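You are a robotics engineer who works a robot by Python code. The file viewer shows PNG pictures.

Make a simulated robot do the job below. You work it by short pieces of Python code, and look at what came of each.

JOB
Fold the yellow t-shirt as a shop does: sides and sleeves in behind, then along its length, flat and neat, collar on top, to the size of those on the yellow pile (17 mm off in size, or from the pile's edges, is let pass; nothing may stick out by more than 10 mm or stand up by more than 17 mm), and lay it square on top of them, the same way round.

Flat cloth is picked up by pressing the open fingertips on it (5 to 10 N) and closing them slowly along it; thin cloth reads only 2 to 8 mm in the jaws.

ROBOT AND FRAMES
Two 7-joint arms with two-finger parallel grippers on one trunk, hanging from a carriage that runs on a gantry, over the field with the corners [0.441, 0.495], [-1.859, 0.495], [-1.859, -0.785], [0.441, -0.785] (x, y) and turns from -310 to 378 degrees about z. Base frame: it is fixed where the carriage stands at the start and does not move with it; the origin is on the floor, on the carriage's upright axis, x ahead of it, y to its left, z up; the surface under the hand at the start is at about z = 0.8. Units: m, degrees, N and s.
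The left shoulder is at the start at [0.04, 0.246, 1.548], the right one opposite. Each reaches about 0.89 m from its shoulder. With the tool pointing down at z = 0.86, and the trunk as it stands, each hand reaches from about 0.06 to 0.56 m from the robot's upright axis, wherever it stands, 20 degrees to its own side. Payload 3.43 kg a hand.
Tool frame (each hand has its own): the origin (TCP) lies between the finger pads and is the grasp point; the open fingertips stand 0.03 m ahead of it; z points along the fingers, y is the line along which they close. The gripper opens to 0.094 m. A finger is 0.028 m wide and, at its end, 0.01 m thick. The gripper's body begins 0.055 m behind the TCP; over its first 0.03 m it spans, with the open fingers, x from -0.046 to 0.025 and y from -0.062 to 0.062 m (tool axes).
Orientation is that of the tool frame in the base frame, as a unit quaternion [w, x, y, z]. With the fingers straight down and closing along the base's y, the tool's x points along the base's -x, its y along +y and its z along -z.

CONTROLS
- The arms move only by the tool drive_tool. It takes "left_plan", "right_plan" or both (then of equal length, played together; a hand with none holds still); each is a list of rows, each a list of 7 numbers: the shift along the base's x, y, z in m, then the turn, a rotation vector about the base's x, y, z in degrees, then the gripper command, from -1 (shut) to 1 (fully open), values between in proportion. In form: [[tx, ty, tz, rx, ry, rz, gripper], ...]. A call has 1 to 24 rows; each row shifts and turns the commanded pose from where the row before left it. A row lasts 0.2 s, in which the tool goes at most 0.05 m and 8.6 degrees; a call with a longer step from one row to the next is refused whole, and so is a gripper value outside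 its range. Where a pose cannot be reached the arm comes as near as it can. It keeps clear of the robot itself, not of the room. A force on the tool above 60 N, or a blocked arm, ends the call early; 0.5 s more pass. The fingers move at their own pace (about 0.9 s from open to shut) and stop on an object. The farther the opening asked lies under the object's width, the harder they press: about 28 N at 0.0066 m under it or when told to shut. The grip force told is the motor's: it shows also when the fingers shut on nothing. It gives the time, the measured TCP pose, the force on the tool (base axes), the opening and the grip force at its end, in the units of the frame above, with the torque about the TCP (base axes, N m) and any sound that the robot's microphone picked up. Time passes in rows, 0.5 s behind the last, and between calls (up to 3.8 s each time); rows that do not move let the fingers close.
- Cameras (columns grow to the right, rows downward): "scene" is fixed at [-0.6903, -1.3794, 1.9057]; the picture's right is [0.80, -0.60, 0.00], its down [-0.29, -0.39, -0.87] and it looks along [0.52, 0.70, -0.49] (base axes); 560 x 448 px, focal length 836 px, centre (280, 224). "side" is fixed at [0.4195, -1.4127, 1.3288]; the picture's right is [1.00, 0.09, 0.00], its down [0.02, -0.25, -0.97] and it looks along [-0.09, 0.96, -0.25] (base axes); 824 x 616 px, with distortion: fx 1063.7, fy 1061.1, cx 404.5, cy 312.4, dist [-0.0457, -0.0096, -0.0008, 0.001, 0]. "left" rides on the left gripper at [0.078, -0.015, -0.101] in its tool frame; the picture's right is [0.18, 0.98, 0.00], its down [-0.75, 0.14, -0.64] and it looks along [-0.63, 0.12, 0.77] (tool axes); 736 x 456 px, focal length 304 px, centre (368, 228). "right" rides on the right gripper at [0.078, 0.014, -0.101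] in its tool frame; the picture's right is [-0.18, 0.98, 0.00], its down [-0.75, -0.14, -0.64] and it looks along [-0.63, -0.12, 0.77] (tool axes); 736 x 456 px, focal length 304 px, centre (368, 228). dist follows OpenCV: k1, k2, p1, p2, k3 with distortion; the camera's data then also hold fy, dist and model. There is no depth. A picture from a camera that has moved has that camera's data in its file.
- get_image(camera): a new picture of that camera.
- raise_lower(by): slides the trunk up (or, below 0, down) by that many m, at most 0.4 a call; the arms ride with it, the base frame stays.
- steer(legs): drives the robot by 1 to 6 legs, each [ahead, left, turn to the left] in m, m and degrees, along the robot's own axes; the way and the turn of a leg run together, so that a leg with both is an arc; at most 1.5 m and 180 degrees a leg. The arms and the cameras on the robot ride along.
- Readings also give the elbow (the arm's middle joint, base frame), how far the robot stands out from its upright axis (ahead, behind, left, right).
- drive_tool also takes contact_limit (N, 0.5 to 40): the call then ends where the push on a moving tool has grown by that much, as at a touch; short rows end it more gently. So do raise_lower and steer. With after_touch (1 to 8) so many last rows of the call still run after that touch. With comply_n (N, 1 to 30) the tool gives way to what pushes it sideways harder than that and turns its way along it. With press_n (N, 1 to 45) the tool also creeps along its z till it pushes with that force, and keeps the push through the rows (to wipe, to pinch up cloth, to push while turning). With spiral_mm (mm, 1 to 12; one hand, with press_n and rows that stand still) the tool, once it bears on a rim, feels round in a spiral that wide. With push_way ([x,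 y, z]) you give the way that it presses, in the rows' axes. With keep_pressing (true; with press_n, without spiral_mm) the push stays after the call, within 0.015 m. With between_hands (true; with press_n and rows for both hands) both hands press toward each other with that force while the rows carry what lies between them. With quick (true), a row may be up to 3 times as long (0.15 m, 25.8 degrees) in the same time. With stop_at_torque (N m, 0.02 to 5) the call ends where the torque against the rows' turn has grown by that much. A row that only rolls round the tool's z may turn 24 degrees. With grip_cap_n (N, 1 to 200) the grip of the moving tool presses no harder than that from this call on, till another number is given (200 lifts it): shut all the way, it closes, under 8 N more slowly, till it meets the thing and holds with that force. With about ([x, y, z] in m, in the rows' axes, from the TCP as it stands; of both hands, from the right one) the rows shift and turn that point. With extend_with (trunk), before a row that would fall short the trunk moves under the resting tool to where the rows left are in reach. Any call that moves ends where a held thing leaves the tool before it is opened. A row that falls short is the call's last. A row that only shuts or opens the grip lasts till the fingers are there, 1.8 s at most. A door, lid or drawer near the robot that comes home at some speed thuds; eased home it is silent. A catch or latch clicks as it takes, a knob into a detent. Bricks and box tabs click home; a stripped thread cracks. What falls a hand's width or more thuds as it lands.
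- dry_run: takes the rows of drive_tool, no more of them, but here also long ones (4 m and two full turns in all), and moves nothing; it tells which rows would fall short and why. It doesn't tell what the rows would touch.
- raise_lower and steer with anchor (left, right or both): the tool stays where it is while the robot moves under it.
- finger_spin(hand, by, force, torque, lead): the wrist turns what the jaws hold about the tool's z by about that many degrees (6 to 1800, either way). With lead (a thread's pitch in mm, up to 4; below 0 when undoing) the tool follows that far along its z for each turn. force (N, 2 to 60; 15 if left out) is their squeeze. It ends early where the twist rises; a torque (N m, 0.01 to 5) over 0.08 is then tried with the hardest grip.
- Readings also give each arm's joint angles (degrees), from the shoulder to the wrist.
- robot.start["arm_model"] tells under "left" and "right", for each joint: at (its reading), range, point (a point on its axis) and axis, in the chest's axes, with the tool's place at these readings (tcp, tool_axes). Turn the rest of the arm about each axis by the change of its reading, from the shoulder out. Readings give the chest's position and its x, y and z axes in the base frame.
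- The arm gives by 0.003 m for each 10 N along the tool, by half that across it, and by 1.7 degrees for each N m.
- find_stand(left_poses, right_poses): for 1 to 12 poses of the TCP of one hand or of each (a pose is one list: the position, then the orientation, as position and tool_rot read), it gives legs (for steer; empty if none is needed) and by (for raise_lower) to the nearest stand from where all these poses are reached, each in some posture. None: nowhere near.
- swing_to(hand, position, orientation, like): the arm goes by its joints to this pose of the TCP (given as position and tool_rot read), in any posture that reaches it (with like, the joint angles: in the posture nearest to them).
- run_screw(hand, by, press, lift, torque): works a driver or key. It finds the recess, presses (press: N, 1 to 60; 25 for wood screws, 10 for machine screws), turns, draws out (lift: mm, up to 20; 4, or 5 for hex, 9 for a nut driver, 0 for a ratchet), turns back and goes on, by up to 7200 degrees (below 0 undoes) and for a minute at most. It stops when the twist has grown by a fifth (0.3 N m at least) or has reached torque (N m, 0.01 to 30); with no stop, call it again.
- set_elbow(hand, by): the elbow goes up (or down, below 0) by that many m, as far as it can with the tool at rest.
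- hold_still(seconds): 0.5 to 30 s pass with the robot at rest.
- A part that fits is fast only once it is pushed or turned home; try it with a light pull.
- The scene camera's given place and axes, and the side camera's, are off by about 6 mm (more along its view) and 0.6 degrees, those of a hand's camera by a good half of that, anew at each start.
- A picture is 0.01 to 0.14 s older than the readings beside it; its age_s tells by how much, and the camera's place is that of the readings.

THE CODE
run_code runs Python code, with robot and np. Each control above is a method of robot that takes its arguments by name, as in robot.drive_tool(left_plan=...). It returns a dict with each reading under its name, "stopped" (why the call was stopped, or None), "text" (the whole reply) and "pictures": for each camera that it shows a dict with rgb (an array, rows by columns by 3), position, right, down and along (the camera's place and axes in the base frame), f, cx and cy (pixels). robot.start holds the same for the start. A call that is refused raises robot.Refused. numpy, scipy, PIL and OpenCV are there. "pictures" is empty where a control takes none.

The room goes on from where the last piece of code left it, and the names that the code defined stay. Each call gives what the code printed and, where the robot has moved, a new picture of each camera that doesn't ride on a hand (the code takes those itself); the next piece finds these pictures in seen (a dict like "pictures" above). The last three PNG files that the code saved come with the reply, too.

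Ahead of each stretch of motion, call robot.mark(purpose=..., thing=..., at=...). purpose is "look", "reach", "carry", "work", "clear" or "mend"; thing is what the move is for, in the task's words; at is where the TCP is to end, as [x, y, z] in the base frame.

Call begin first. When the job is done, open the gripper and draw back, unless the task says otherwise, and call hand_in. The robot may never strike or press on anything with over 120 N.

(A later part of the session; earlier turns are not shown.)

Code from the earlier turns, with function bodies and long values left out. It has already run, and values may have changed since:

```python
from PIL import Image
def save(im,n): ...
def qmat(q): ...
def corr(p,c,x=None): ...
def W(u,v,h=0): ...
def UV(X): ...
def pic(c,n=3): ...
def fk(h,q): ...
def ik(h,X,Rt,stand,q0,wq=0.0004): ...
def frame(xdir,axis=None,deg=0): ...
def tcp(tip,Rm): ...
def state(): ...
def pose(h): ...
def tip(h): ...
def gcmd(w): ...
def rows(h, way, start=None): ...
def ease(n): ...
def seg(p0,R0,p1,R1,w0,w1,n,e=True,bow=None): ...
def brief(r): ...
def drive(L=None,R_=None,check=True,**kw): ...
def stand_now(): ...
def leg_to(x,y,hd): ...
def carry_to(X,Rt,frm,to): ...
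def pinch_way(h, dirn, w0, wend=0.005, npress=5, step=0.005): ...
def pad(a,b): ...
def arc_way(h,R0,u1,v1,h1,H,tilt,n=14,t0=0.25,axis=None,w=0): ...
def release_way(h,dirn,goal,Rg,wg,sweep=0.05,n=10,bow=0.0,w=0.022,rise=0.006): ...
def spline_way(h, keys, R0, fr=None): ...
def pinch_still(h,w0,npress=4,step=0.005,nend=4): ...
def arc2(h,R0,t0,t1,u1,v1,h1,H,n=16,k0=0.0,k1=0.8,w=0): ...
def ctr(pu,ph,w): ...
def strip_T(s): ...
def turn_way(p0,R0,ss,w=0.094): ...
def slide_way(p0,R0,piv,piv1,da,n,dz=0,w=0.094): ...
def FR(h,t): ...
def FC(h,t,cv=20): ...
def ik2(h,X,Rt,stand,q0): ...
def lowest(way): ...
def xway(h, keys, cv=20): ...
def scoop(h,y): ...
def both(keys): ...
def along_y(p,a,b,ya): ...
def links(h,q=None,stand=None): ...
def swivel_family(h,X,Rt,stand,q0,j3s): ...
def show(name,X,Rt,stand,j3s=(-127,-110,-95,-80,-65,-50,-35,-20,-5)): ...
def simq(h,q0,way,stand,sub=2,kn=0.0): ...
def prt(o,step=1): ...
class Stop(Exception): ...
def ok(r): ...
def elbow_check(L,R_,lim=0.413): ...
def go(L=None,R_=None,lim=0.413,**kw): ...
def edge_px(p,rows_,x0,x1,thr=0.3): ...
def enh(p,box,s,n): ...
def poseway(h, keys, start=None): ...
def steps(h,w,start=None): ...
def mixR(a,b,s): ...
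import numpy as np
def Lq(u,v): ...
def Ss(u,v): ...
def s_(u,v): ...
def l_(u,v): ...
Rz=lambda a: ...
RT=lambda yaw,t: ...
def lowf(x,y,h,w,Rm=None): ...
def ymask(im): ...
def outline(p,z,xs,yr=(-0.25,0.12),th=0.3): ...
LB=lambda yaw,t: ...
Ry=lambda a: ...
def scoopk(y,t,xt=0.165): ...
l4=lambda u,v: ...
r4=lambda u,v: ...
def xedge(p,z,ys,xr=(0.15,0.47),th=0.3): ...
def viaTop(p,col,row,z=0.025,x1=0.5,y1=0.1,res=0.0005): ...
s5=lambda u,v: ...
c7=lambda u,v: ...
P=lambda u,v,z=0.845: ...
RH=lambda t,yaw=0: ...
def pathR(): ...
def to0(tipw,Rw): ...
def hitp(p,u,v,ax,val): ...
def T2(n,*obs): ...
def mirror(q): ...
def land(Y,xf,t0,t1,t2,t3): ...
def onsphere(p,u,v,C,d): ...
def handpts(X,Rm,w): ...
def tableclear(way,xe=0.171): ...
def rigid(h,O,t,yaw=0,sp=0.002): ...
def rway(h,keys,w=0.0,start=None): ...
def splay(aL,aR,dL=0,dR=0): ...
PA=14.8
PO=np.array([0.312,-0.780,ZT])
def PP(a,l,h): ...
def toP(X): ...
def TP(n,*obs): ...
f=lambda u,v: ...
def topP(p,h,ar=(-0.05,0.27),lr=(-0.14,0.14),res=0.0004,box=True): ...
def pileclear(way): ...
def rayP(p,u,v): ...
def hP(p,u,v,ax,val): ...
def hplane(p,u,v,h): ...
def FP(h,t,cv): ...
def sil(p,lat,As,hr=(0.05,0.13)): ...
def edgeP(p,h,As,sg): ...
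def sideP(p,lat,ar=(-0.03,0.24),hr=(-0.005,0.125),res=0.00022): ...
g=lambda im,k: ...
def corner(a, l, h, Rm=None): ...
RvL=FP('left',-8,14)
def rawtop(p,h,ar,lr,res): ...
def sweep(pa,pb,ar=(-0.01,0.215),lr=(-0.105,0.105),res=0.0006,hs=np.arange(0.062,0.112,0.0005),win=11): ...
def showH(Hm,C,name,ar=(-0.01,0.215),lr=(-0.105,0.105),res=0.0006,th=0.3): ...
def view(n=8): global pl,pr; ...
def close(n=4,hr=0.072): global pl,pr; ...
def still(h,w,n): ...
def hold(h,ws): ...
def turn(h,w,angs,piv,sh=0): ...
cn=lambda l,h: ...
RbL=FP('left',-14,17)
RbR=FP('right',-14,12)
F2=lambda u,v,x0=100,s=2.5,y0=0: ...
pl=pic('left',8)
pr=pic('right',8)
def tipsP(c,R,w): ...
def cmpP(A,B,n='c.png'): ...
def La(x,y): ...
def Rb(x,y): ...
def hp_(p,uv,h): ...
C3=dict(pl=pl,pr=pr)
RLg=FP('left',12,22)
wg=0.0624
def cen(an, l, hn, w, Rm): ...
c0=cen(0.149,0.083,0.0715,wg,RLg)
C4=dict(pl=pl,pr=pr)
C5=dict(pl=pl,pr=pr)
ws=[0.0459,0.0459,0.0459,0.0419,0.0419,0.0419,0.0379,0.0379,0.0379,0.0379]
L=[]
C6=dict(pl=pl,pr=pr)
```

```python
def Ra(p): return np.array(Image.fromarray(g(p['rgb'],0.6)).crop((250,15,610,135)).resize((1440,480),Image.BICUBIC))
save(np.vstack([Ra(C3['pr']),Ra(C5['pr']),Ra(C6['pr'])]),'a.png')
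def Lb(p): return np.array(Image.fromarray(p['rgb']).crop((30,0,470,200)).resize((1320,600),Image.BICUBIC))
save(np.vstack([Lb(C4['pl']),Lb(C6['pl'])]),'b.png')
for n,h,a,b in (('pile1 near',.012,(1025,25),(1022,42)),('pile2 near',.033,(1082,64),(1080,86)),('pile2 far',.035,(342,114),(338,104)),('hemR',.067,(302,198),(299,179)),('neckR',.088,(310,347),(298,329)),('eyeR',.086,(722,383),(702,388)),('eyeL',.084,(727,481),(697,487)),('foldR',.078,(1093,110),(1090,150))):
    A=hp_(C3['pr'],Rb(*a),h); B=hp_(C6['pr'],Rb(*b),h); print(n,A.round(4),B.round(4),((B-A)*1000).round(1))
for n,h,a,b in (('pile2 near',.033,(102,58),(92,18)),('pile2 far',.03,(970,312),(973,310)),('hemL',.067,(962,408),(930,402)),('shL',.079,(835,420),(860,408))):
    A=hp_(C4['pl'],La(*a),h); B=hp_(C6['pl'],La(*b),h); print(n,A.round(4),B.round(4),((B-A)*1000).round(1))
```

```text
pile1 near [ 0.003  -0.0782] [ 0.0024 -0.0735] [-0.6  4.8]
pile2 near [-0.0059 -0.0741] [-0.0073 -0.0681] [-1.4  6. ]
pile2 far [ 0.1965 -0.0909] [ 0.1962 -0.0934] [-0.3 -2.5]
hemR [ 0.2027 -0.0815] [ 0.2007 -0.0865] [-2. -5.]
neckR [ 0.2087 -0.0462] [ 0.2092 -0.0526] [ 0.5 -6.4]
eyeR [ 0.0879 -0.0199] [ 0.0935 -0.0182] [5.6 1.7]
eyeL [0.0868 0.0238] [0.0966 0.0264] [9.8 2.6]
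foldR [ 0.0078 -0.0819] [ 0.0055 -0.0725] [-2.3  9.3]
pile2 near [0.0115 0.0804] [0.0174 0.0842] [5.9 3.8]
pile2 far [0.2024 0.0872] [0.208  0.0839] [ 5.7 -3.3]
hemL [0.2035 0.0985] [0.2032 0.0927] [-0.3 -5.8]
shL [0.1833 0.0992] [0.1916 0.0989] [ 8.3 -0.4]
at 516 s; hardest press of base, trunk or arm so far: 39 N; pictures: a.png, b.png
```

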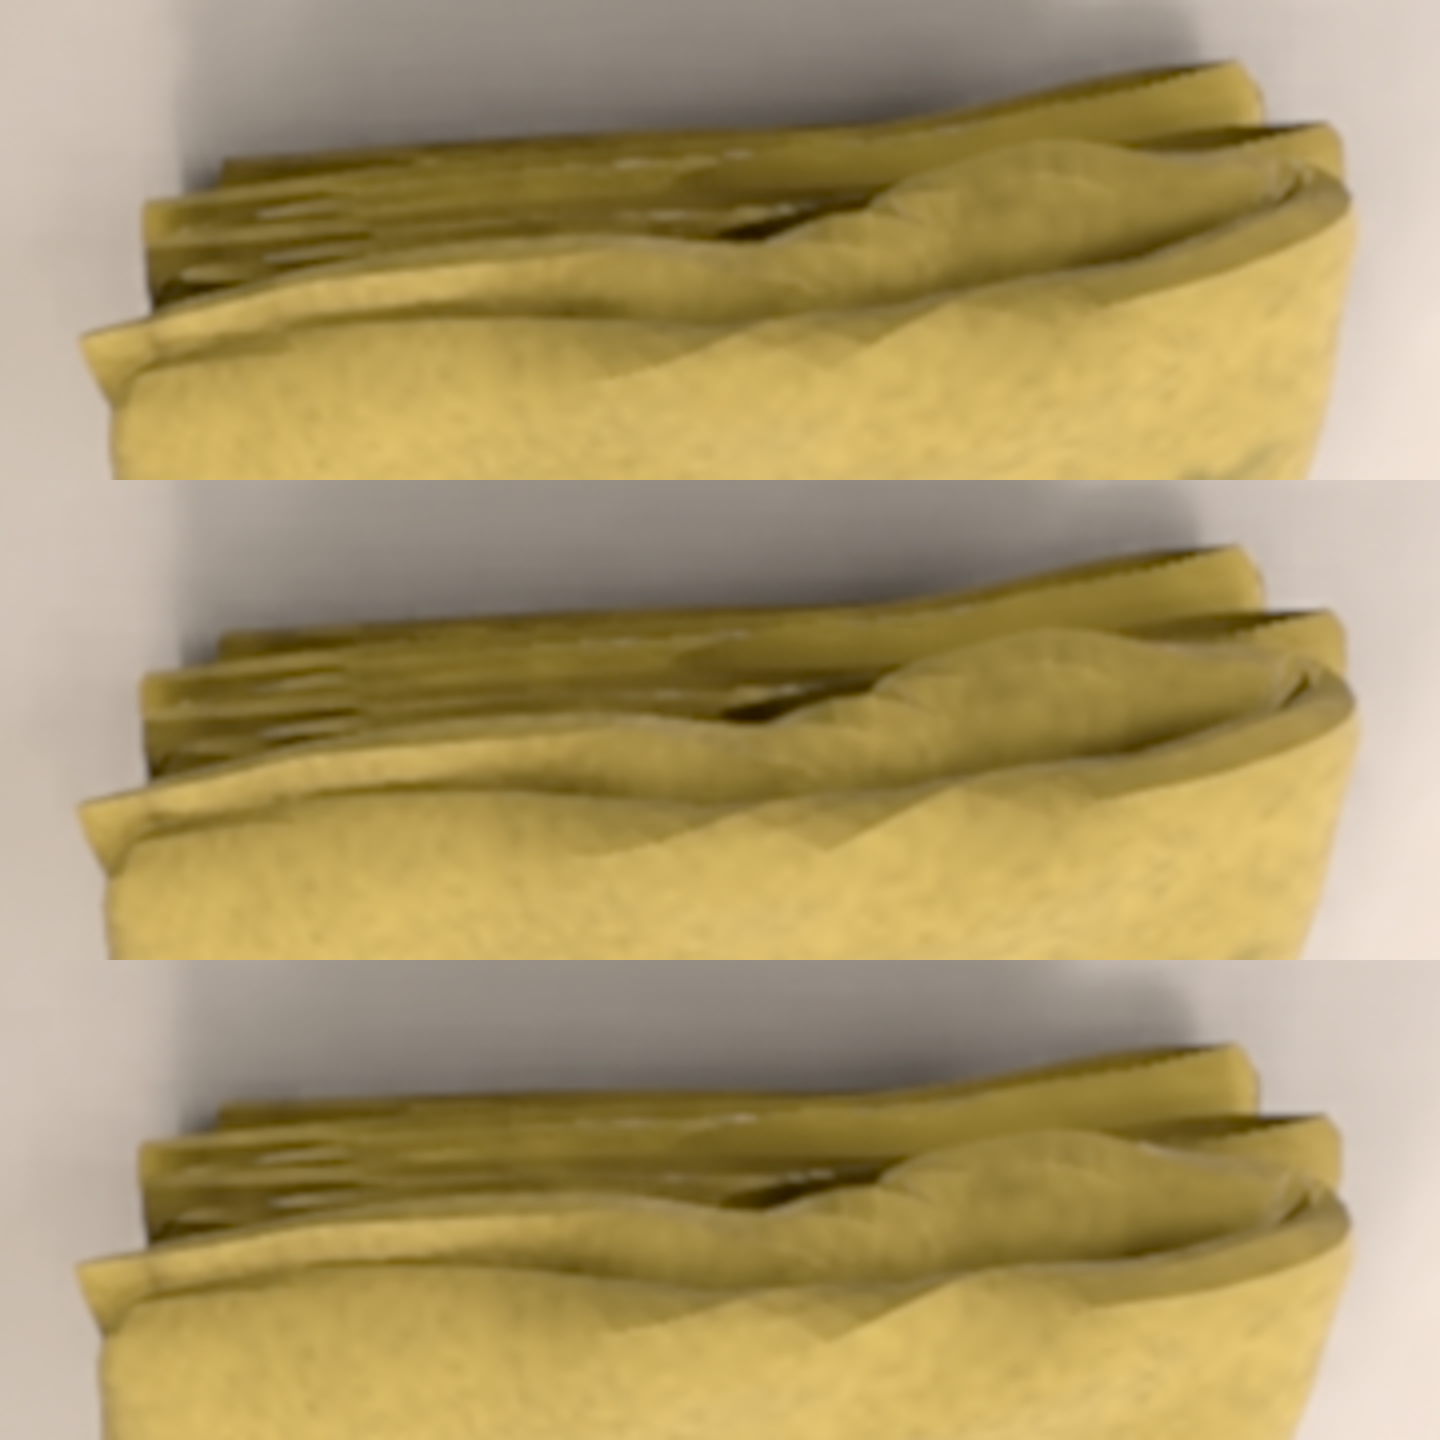

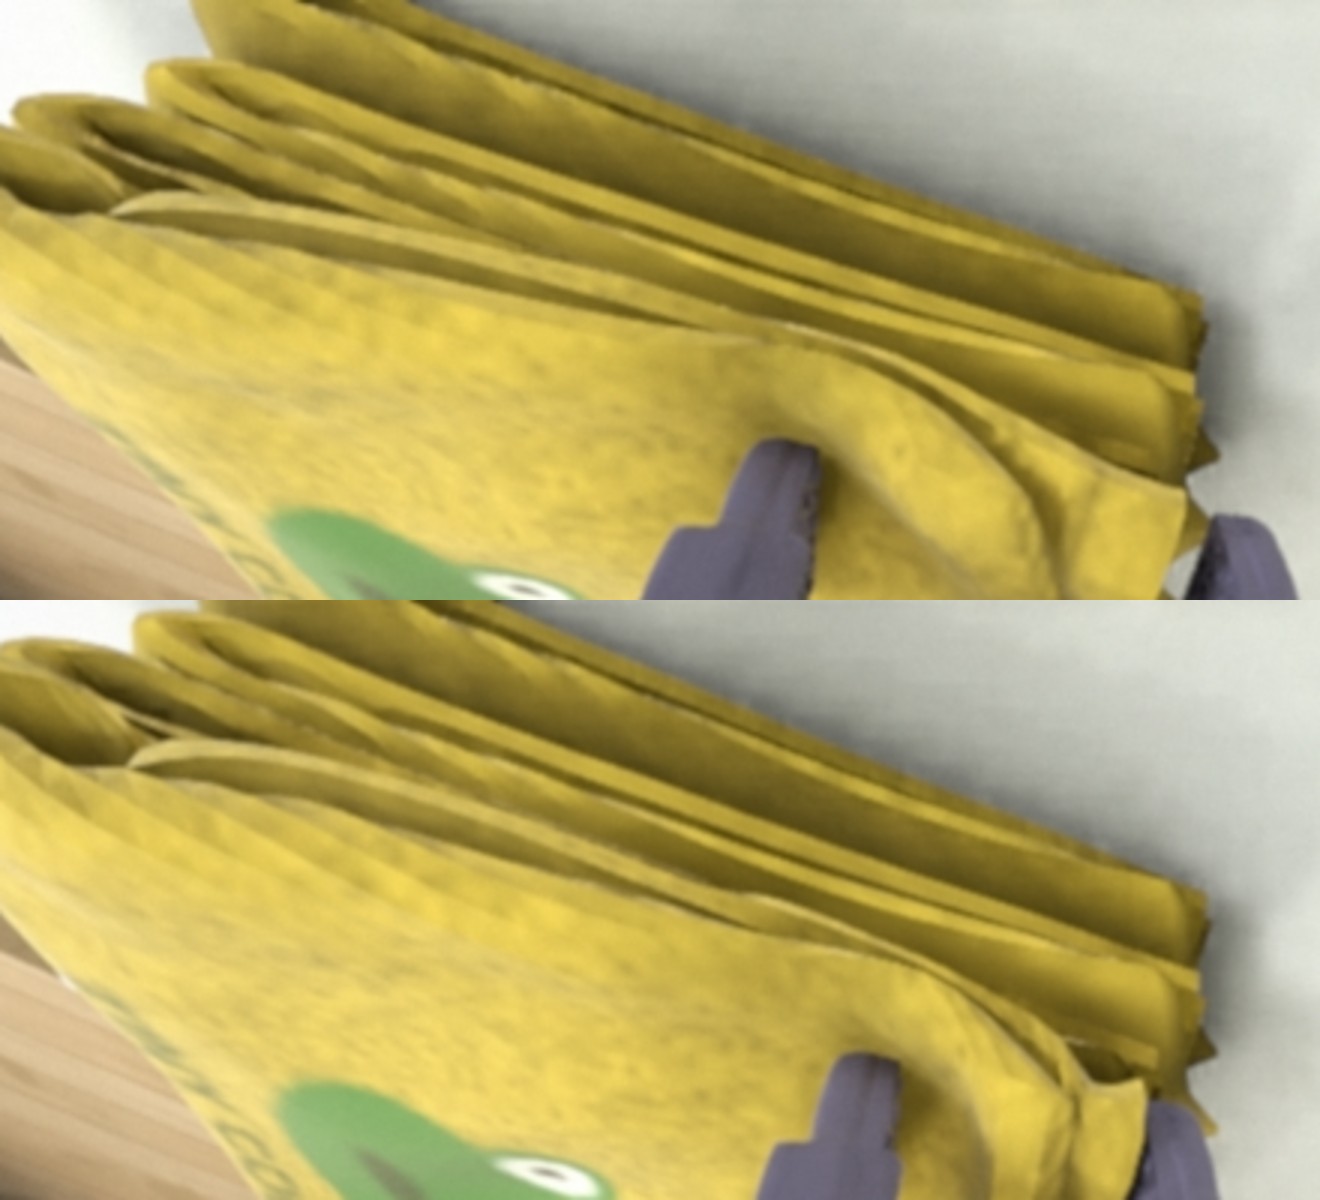

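```python
t0=tip('left'); w0=0.0379
L=poseway('left',[w0,(3,t0+[0,0,0.004],RLg,w0),(7,t0+[0,0,0.030],RLg,w0),(14,PP(0.11,0.066,0.17),RvL,0.094)])
L=[(X,Rm,w0 if i<6 else w) for i,(X,Rm,w) in enumerate(L)]
robot.mark(purpose='clear',thing="yellow t-shirt on the pile",at=[float(v) for v in L[-1][0]])
go(L,None)
V13=view(8)
```

```text
sim left elbow x max 0.198 j2 min -5.7 err 0.0 end [ -9.  11. -26. 105. -34. -73.  -9.]
t 519.7 stopped None
  left tip uvh [-0.0944 -0.3732  0.1686] tcp [0.3968, -0.6824, 0.9964] F [0.3, 1.6, -0.2] open 0.0936 grip 0.1 q [-8.9, 11.7, -27.2, 104.6, -31.6, -72.7, -9.7]
  right tip uvh [-0.0632 -0.5059  0.1502] tcp [0.4481, -0.8208, 0.9786] F [2.4, -0.5, -0.3] open 0.0936 grip 0.1 q [17.0, 15.8, -37.6, 83.4, -66.3, -59.4, -7.9]
  stand [0.0445, -0.722, -4.9] [0.0477, -0.7183, 1.5415]
  > left joints allow a turn about the tool's z of: [270.0, -130.0]
  > hardest press of base, trunk or arm so far: 39 N
  > stops so far: 4, the hardest at 80 N
  elbows [0.088, -0.42, 1.207] [0.181, -1.05, 1.232]
[0.081 0.173 0.273] [ 0.092 -0.166  0.267]
at 520 s; hardest press of base, trunk or arm so far: 39 N; pictures: scene, side, a.png, b.png, c.png
```

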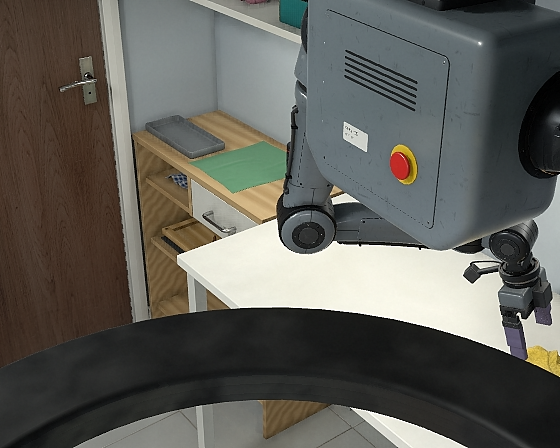

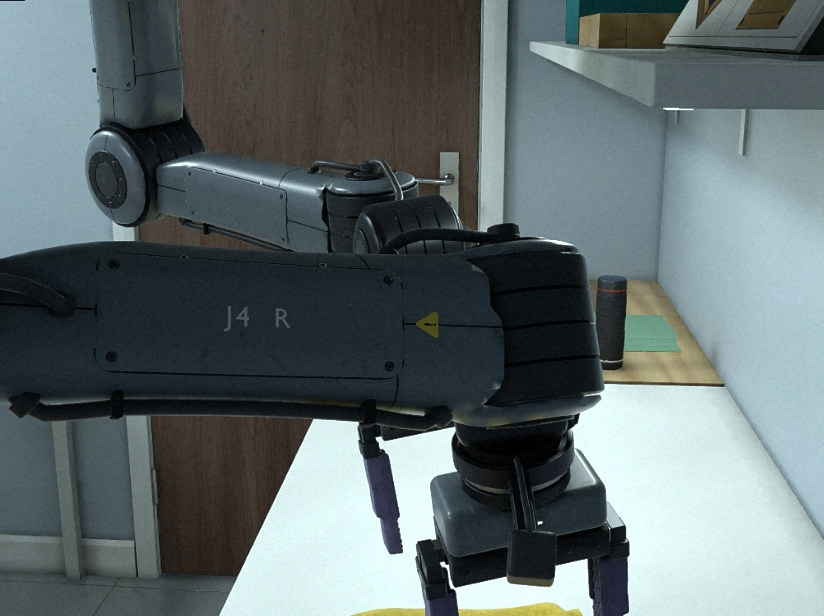

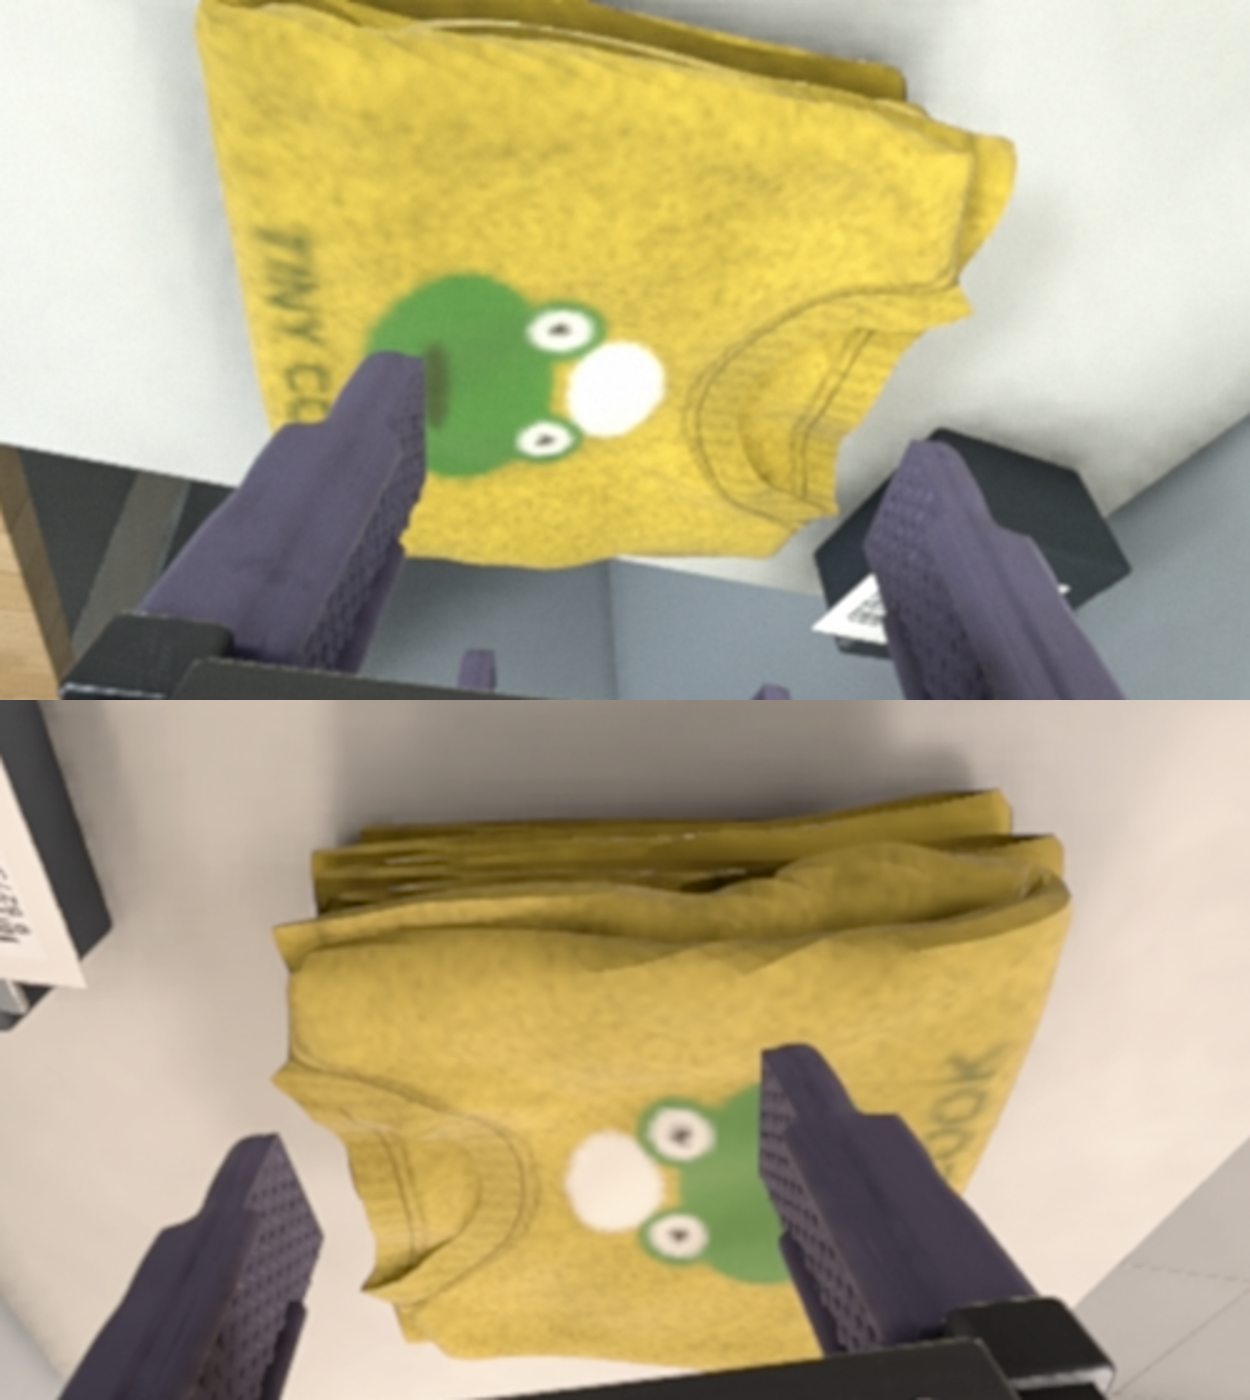

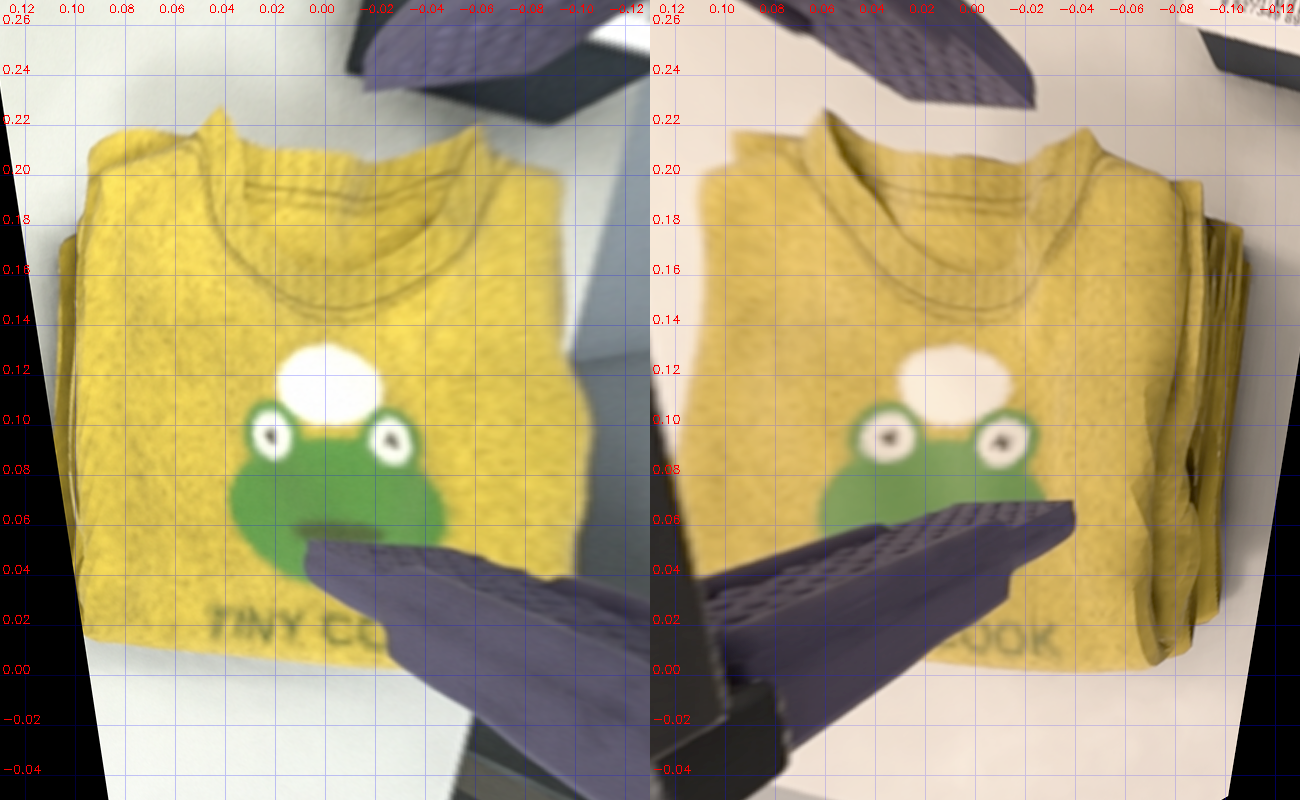

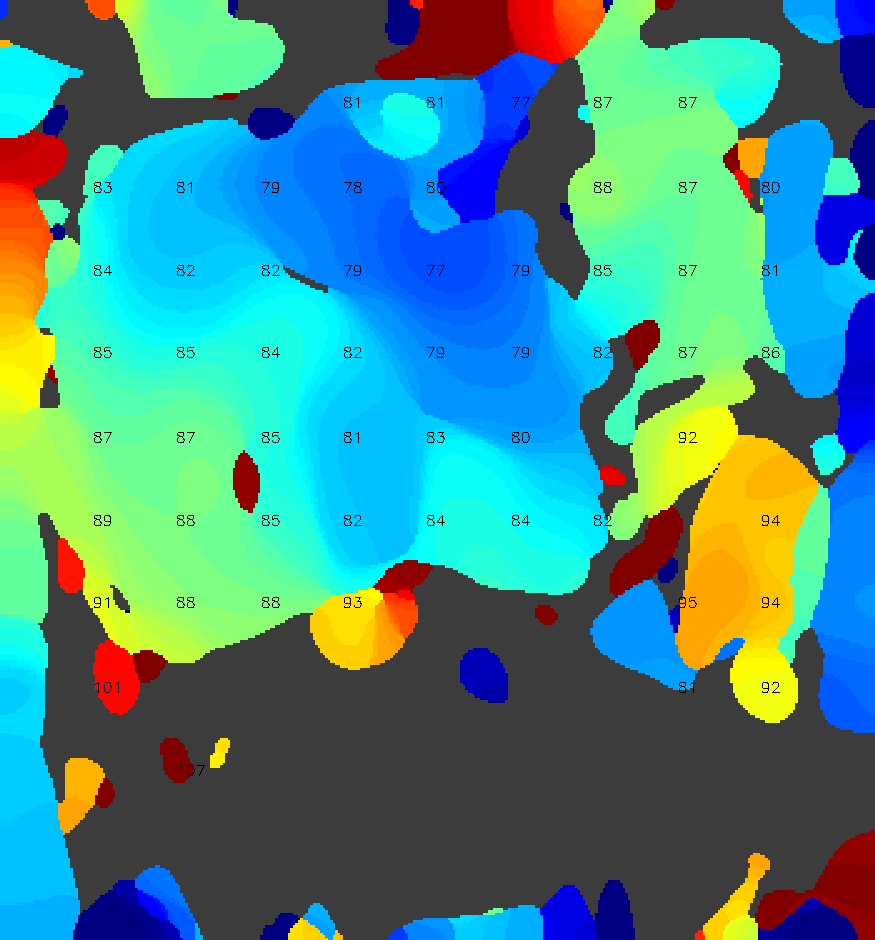

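```python
pl,pr=V13['pl'],V13['pr']
def A_(x,y): return (pl,100+x/2.5,y/2.5)
def B_(x,y): return (pr,160+x/2.5,(y-700)/2.5)
for n,a,b in (('hemL',(1010,142),(405,1340)),('shL',(966,155),(452,1357)),('neckL',(971,314),(362,1290)),('neckR',(837,514),(272,1079)),('shR',(772,555),(305,957)),('eyeL',(560,329),(679,1236)),('eyeR',(544,440),(680,1135))):
    try: TP(n,A_(*a),B_(*b))
    except Exception as e: print(n,e)
Image.fromarray(pl['rgb']).crop((390,10,530,140)).resize((1120,1040),Image.BICUBIC).save('a.png')
Image.fromarray(g(pr['rgb'],0.7)).crop((285,200,385,275)).resize((1200,900),Image.BICUBIC).save('b.png')
Image.fromarray(pl['rgb']).crop((130,0,530,110)).resize((1600,440),Image.BICUBIC).save('c.png')
```

```text
hemL alh [0.2138 0.0933 0.0752] [4.8, 2.8]
shL alh [0.193  0.0938 0.086 ] [0.1, 0.1]
neckL alh [0.2194 0.0485 0.0852] [1.0, 0.8]
neckR alh [ 0.2132 -0.0502  0.0845] [0.8, 1.1]
shR alh [ 0.1927 -0.0829  0.0808] [3.5, 5.9]
eyeL alh [0.0951 0.0275 0.0825] [0.7, 0.6]
eyeR alh [ 0.0931 -0.0178  0.084 ] [0.2, 0.2]
at 520 s; hardest press of base, trunk or arm so far: 39 N; pictures: a.png, b.png, c.png
```

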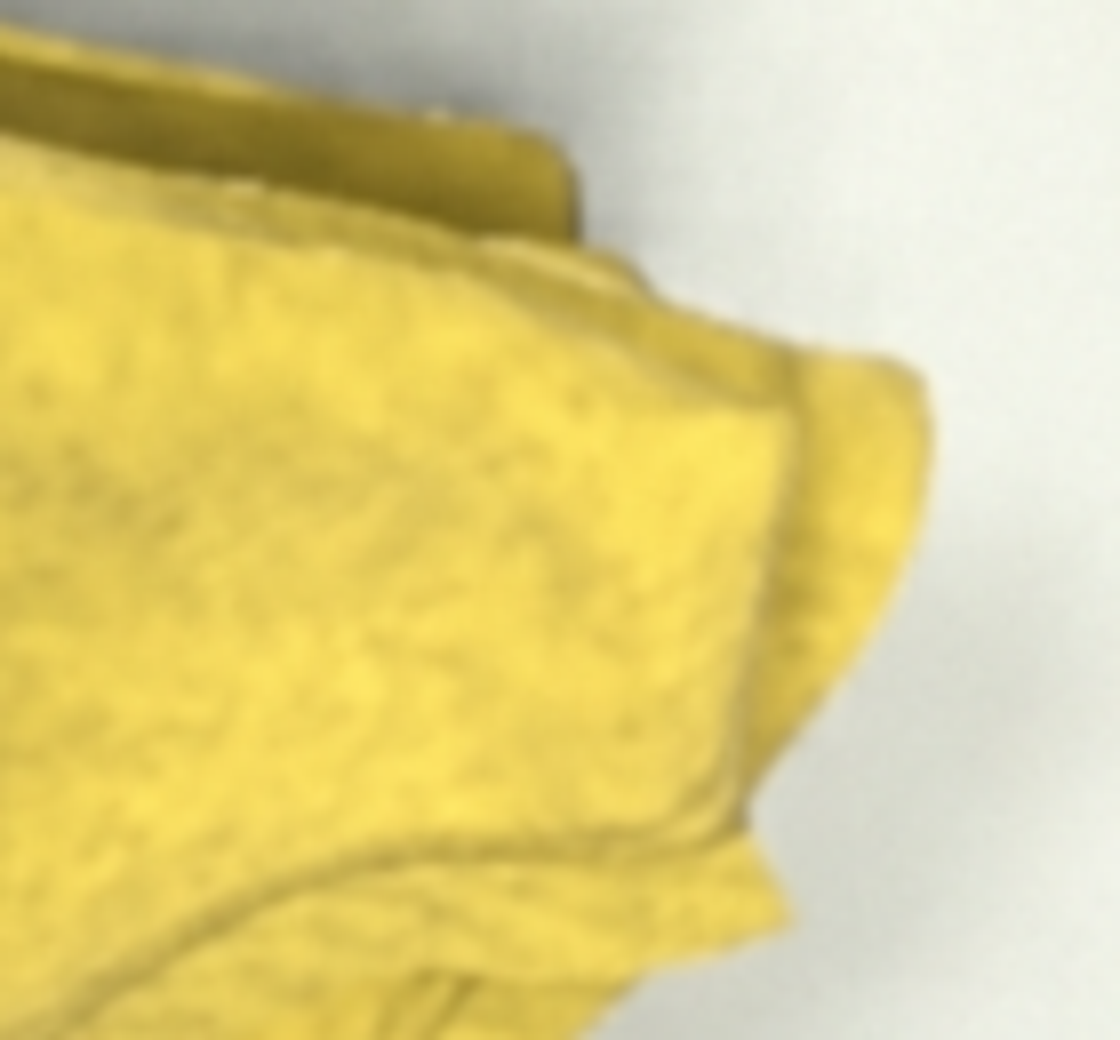

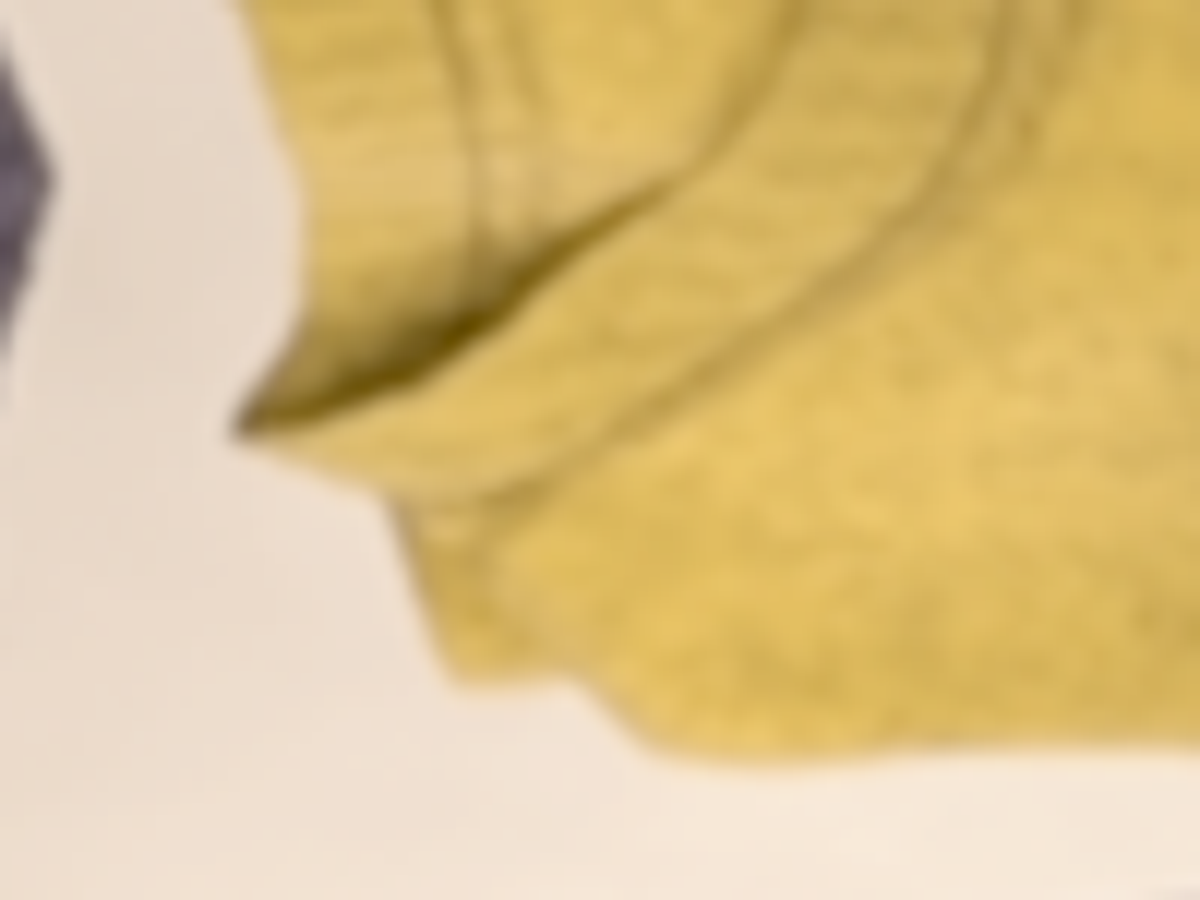

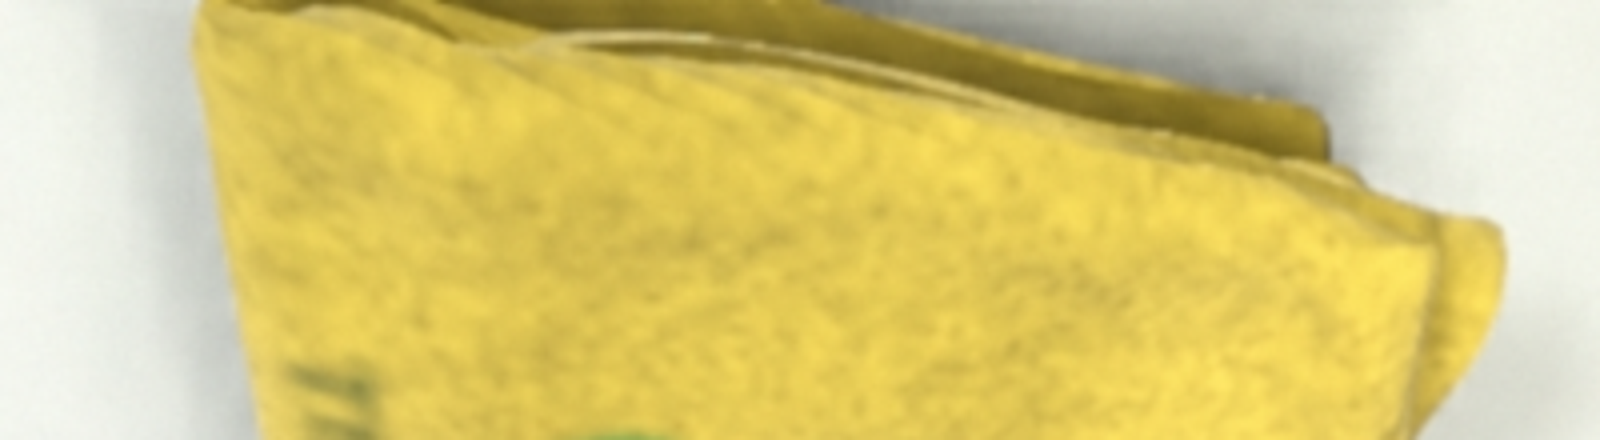

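```python
L=poseway('left',[0.094,(8,PP(-0.015,0.079,0.175),RbL,0.094)])
R_=poseway('right',[0.094,(8,PP(-0.015,-0.079,0.175),RbR,0.094)])
robot.mark(purpose='clear',thing="yellow t-shirt on the pile",at=[float(v) for v in L[-1][0]])
go(L,R_)
pl=pic('left',10); pr=pic('right',10); V14=dict(pl=pl,pr=pr)
Image.fromarray(pl['rgb']).crop((300,0,640,230)).resize((1360,920),Image.BICUBIC).save('a.png')
Image.fromarray(g(pr['rgb'],0.7)).crop((130,20,440,250)).resize((1240,920),Image.BICUBIC).save('b.png')
Hm,C=sweep(pl,pr); showH(Hm,C,'c.png'); print(toP(pl['position']).round(3),toP(pr['position']).round(3))
```

```text
sim left elbow x max 0.138 j2 min 14.8 err 0.0 end [  2.  34. -77. 117.  19. -68. -11.]
  sim right elbow x max 0.164 j2 min 18.0 err 0.0 end [ -6.  36. -35. 114. -54. -54. -11.]
t 521.7 stopped None
  left tip uvh [-0.2212 -0.3748  0.1756] tcp [0.2683, -0.6999, 1.0025] F [0.3, 0.0, 0.2] open 0.0936 grip 0.0 q [2.8, 34.5, -77.9, 116.9, 18.2, -68.0, -9.2]
  right tip uvh [-0.2018 -0.5318  0.1759] tcp [0.3119, -0.8674, 1.0034] F [1.3, 0.9, -1.3] open 0.0936 grip 0.0 q [-5.7, 36.3, -36.0, 114.5, -54.0, -53.6, -9.7]
  stand [0.0445, -0.722, -4.9] [0.0477, -0.7181, 1.5415]
  > left joints allow a turn about the tool's z of: [290.0, -160.0]
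  > right joints allow a turn about the tool's z of: [170.0, -190.0]
  > hardest press of base, trunk or arm so far: 39 N
  > stops so far: 4, the hardest at 80 N
  elbows [0.143, -0.312, 1.246] [0.049, -1.152, 1.257]
[-0.053  0.193  0.271] [-0.059 -0.182  0.282]
at 522 s; hardest press of base, trunk or arm so far: 39 N; pictures: scene, side, a.png, b.png, c.png
```

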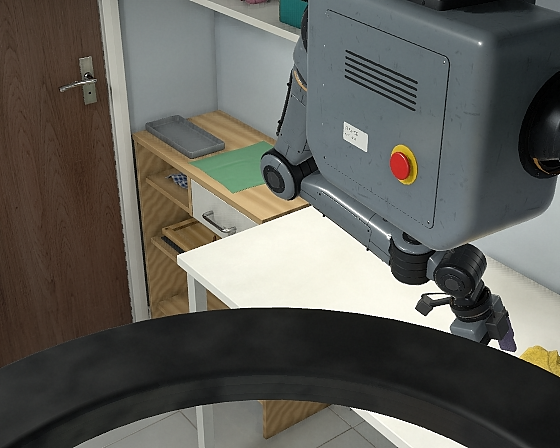

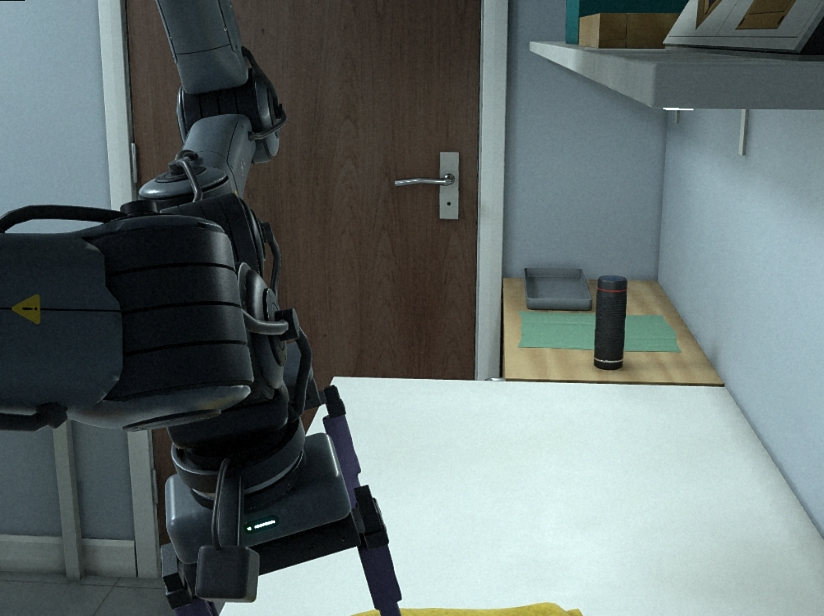

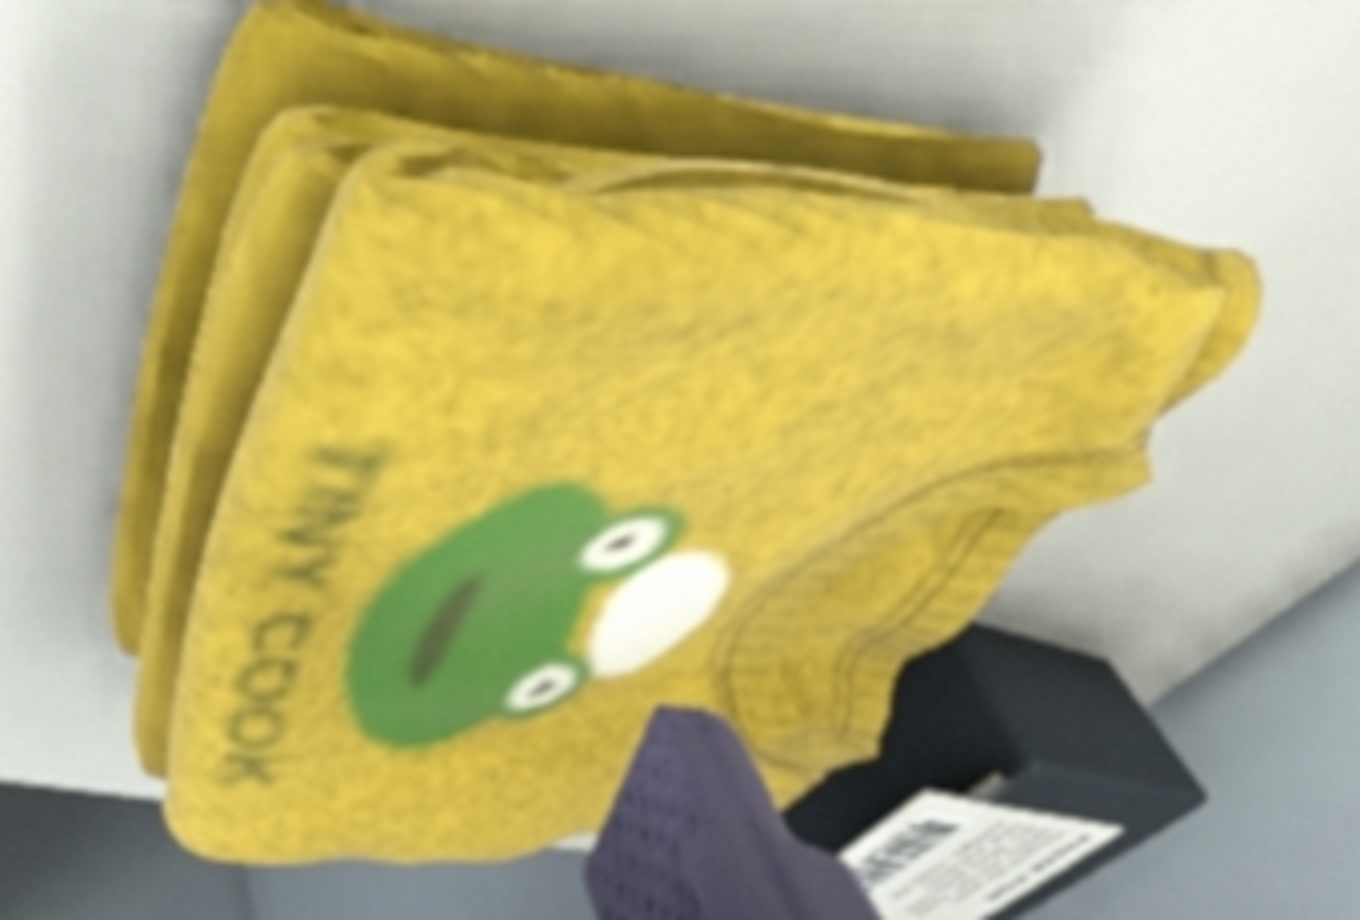

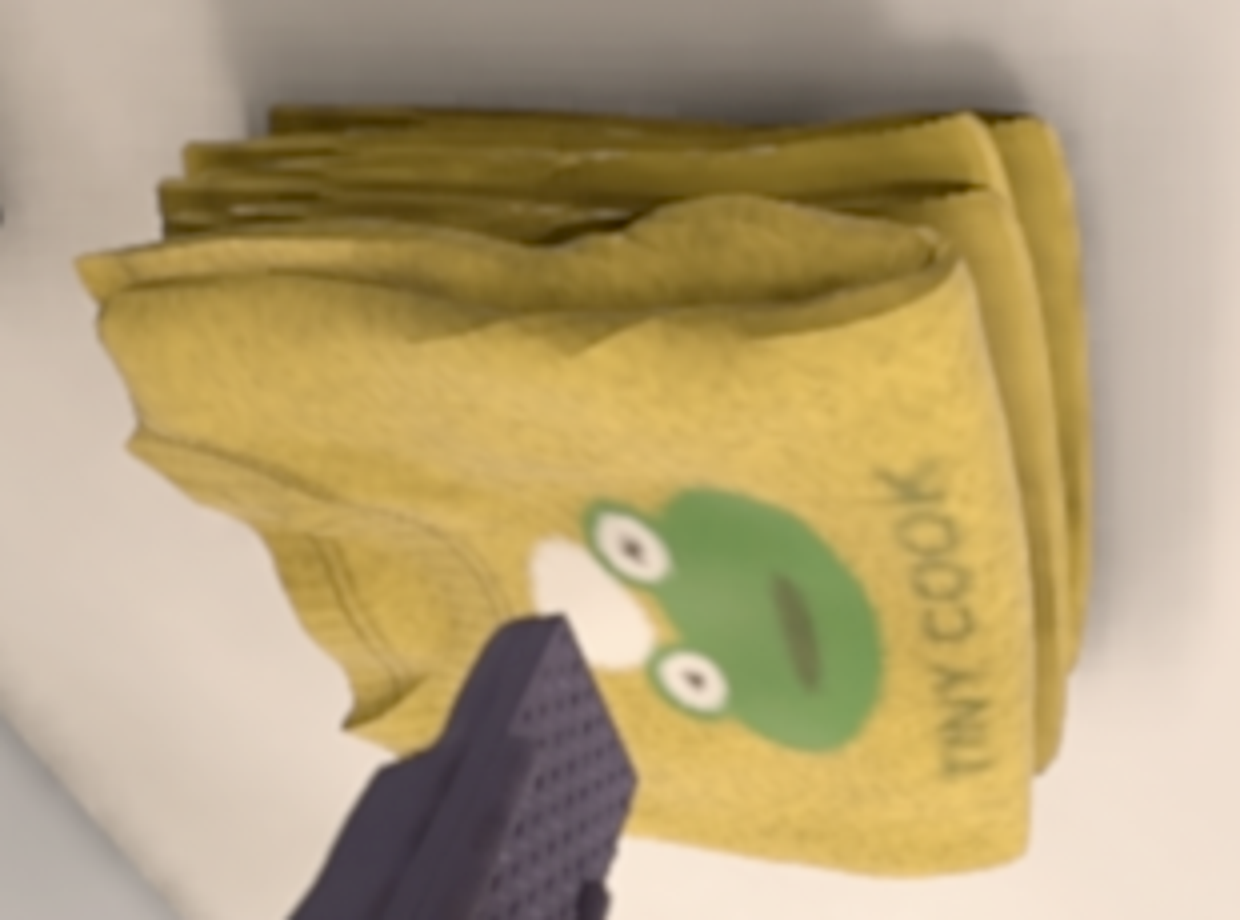

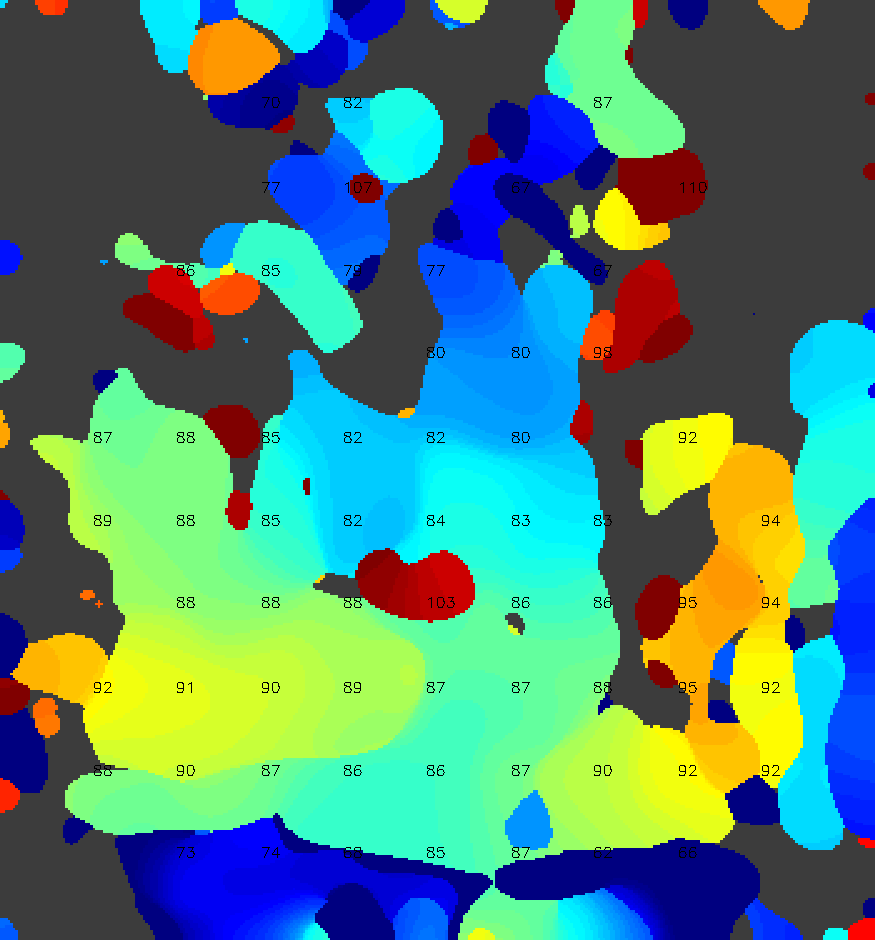

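```python
print(PO,PA)
PO_old,PA_old=PO.copy(),PA
PO=PP(0.0025,0.005,0); PA=PA_old-2.3; print(PO,PA)
pl,pr=V14['pl'],V14['pr']
def A2(x,y): return (pl,300+x/4,y/4)
def B2(x,y): return (pr,130+x/4,20+y/4)
TP('fold L',A2(350,180),B2(1028,852)); TP('fold R',A2(168,822),B2(962,262))
TP('pile top near L',A2(268,165),B2(1060,752)); TP('pile top near R',A2(140,765),B2(1000,200))
TP('neck L',A2(1152,482),B2(342,728)); TP('neck R',A2(880,752),B2(126,446))
l3,r3=V13['pl'],V13['pr']
def A1(x,y): return (l3,100+x/2.5,y/2.5)
def B1(x,y): return (r3,160+x/2.5,(y-700)/2.5)
TP('hem R',B1(274,930),B2(76,260)); TP('hem L',A1(1010,142),A2(1252,258)); TP('sh L',A1(966,155),A2(1220,290),B1(452,1357))
TP('pile2 far R',B1(313,853),B2(184,148)); TP('pile1 far R',B1(362,830),B2(271,109)); TP('pile1 far L',A1(900,72),A2(1038,146)); TP('pile2 far L',A1(920,104),A2(1086,203))
save(np.hstack([topP(pl,0.075,lr=(-0.13,0.13)),g(topP(pr,0.075,lr=(-0.13,0.13)),0.7)]),'a.png')
save(np.hstack([topP(l3,0.075,lr=(-0.13,0.13)),g(topP(r3,0.075,lr=(-0.13,0.13)),0.7)]),'b.png')
save(np.hstack([topP(pl,0.052,ar=(-0.03,0.07),lr=(-0.13,0.13)),g(topP(pr,0.052,ar=(-0.03,0.07),lr=(-0.13,0.13)),0.7)]),'c.png')
```

```text
[ 0.312 -0.78   0.799] 14.8
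[ 0.3131 -0.7745  0.799 ] 12.5
fold L alh [0.0081 0.0943 0.0813] [0.7, 0.4]
fold R alh [ 0.0046 -0.0797  0.077 ] [1.1, 1.6]
pile top near L alh [0.0025 0.0817 0.0535] [1.4, 0.9]
pile top near R alh [ 0.0006 -0.0805  0.0565] [0.4, 0.6]
neck L alh [0.2145 0.0536 0.0856] [1.5, 1.1]
neck R alh [ 0.214  -0.0451  0.0837] [1.4, 1.7]
hem R alh [ 0.1988 -0.0858  0.0735] [0.3, 0.3]
hem L alh [0.2046 0.0972 0.0738] [0.9, 0.9]
sh L alh [0.1869 0.0965 0.086 ] [0.4, 0.5, 0.1]
pile2 far R alh [ 0.2016 -0.0877  0.0263] [0.6, 0.6]
pile1 far R alh [ 0.1924 -0.0857  0.0035] [0.1, 0.1]
pile1 far L alh [0.1936 0.089  0.017 ] [0.9, 0.8]
pile2 far L alh [0.1931 0.0889 0.0395] [0.0, 0.0]
at 522 s; hardest press of base, trunk or arm so far: 39 N; pictures: a.png, b.png, c.png
```

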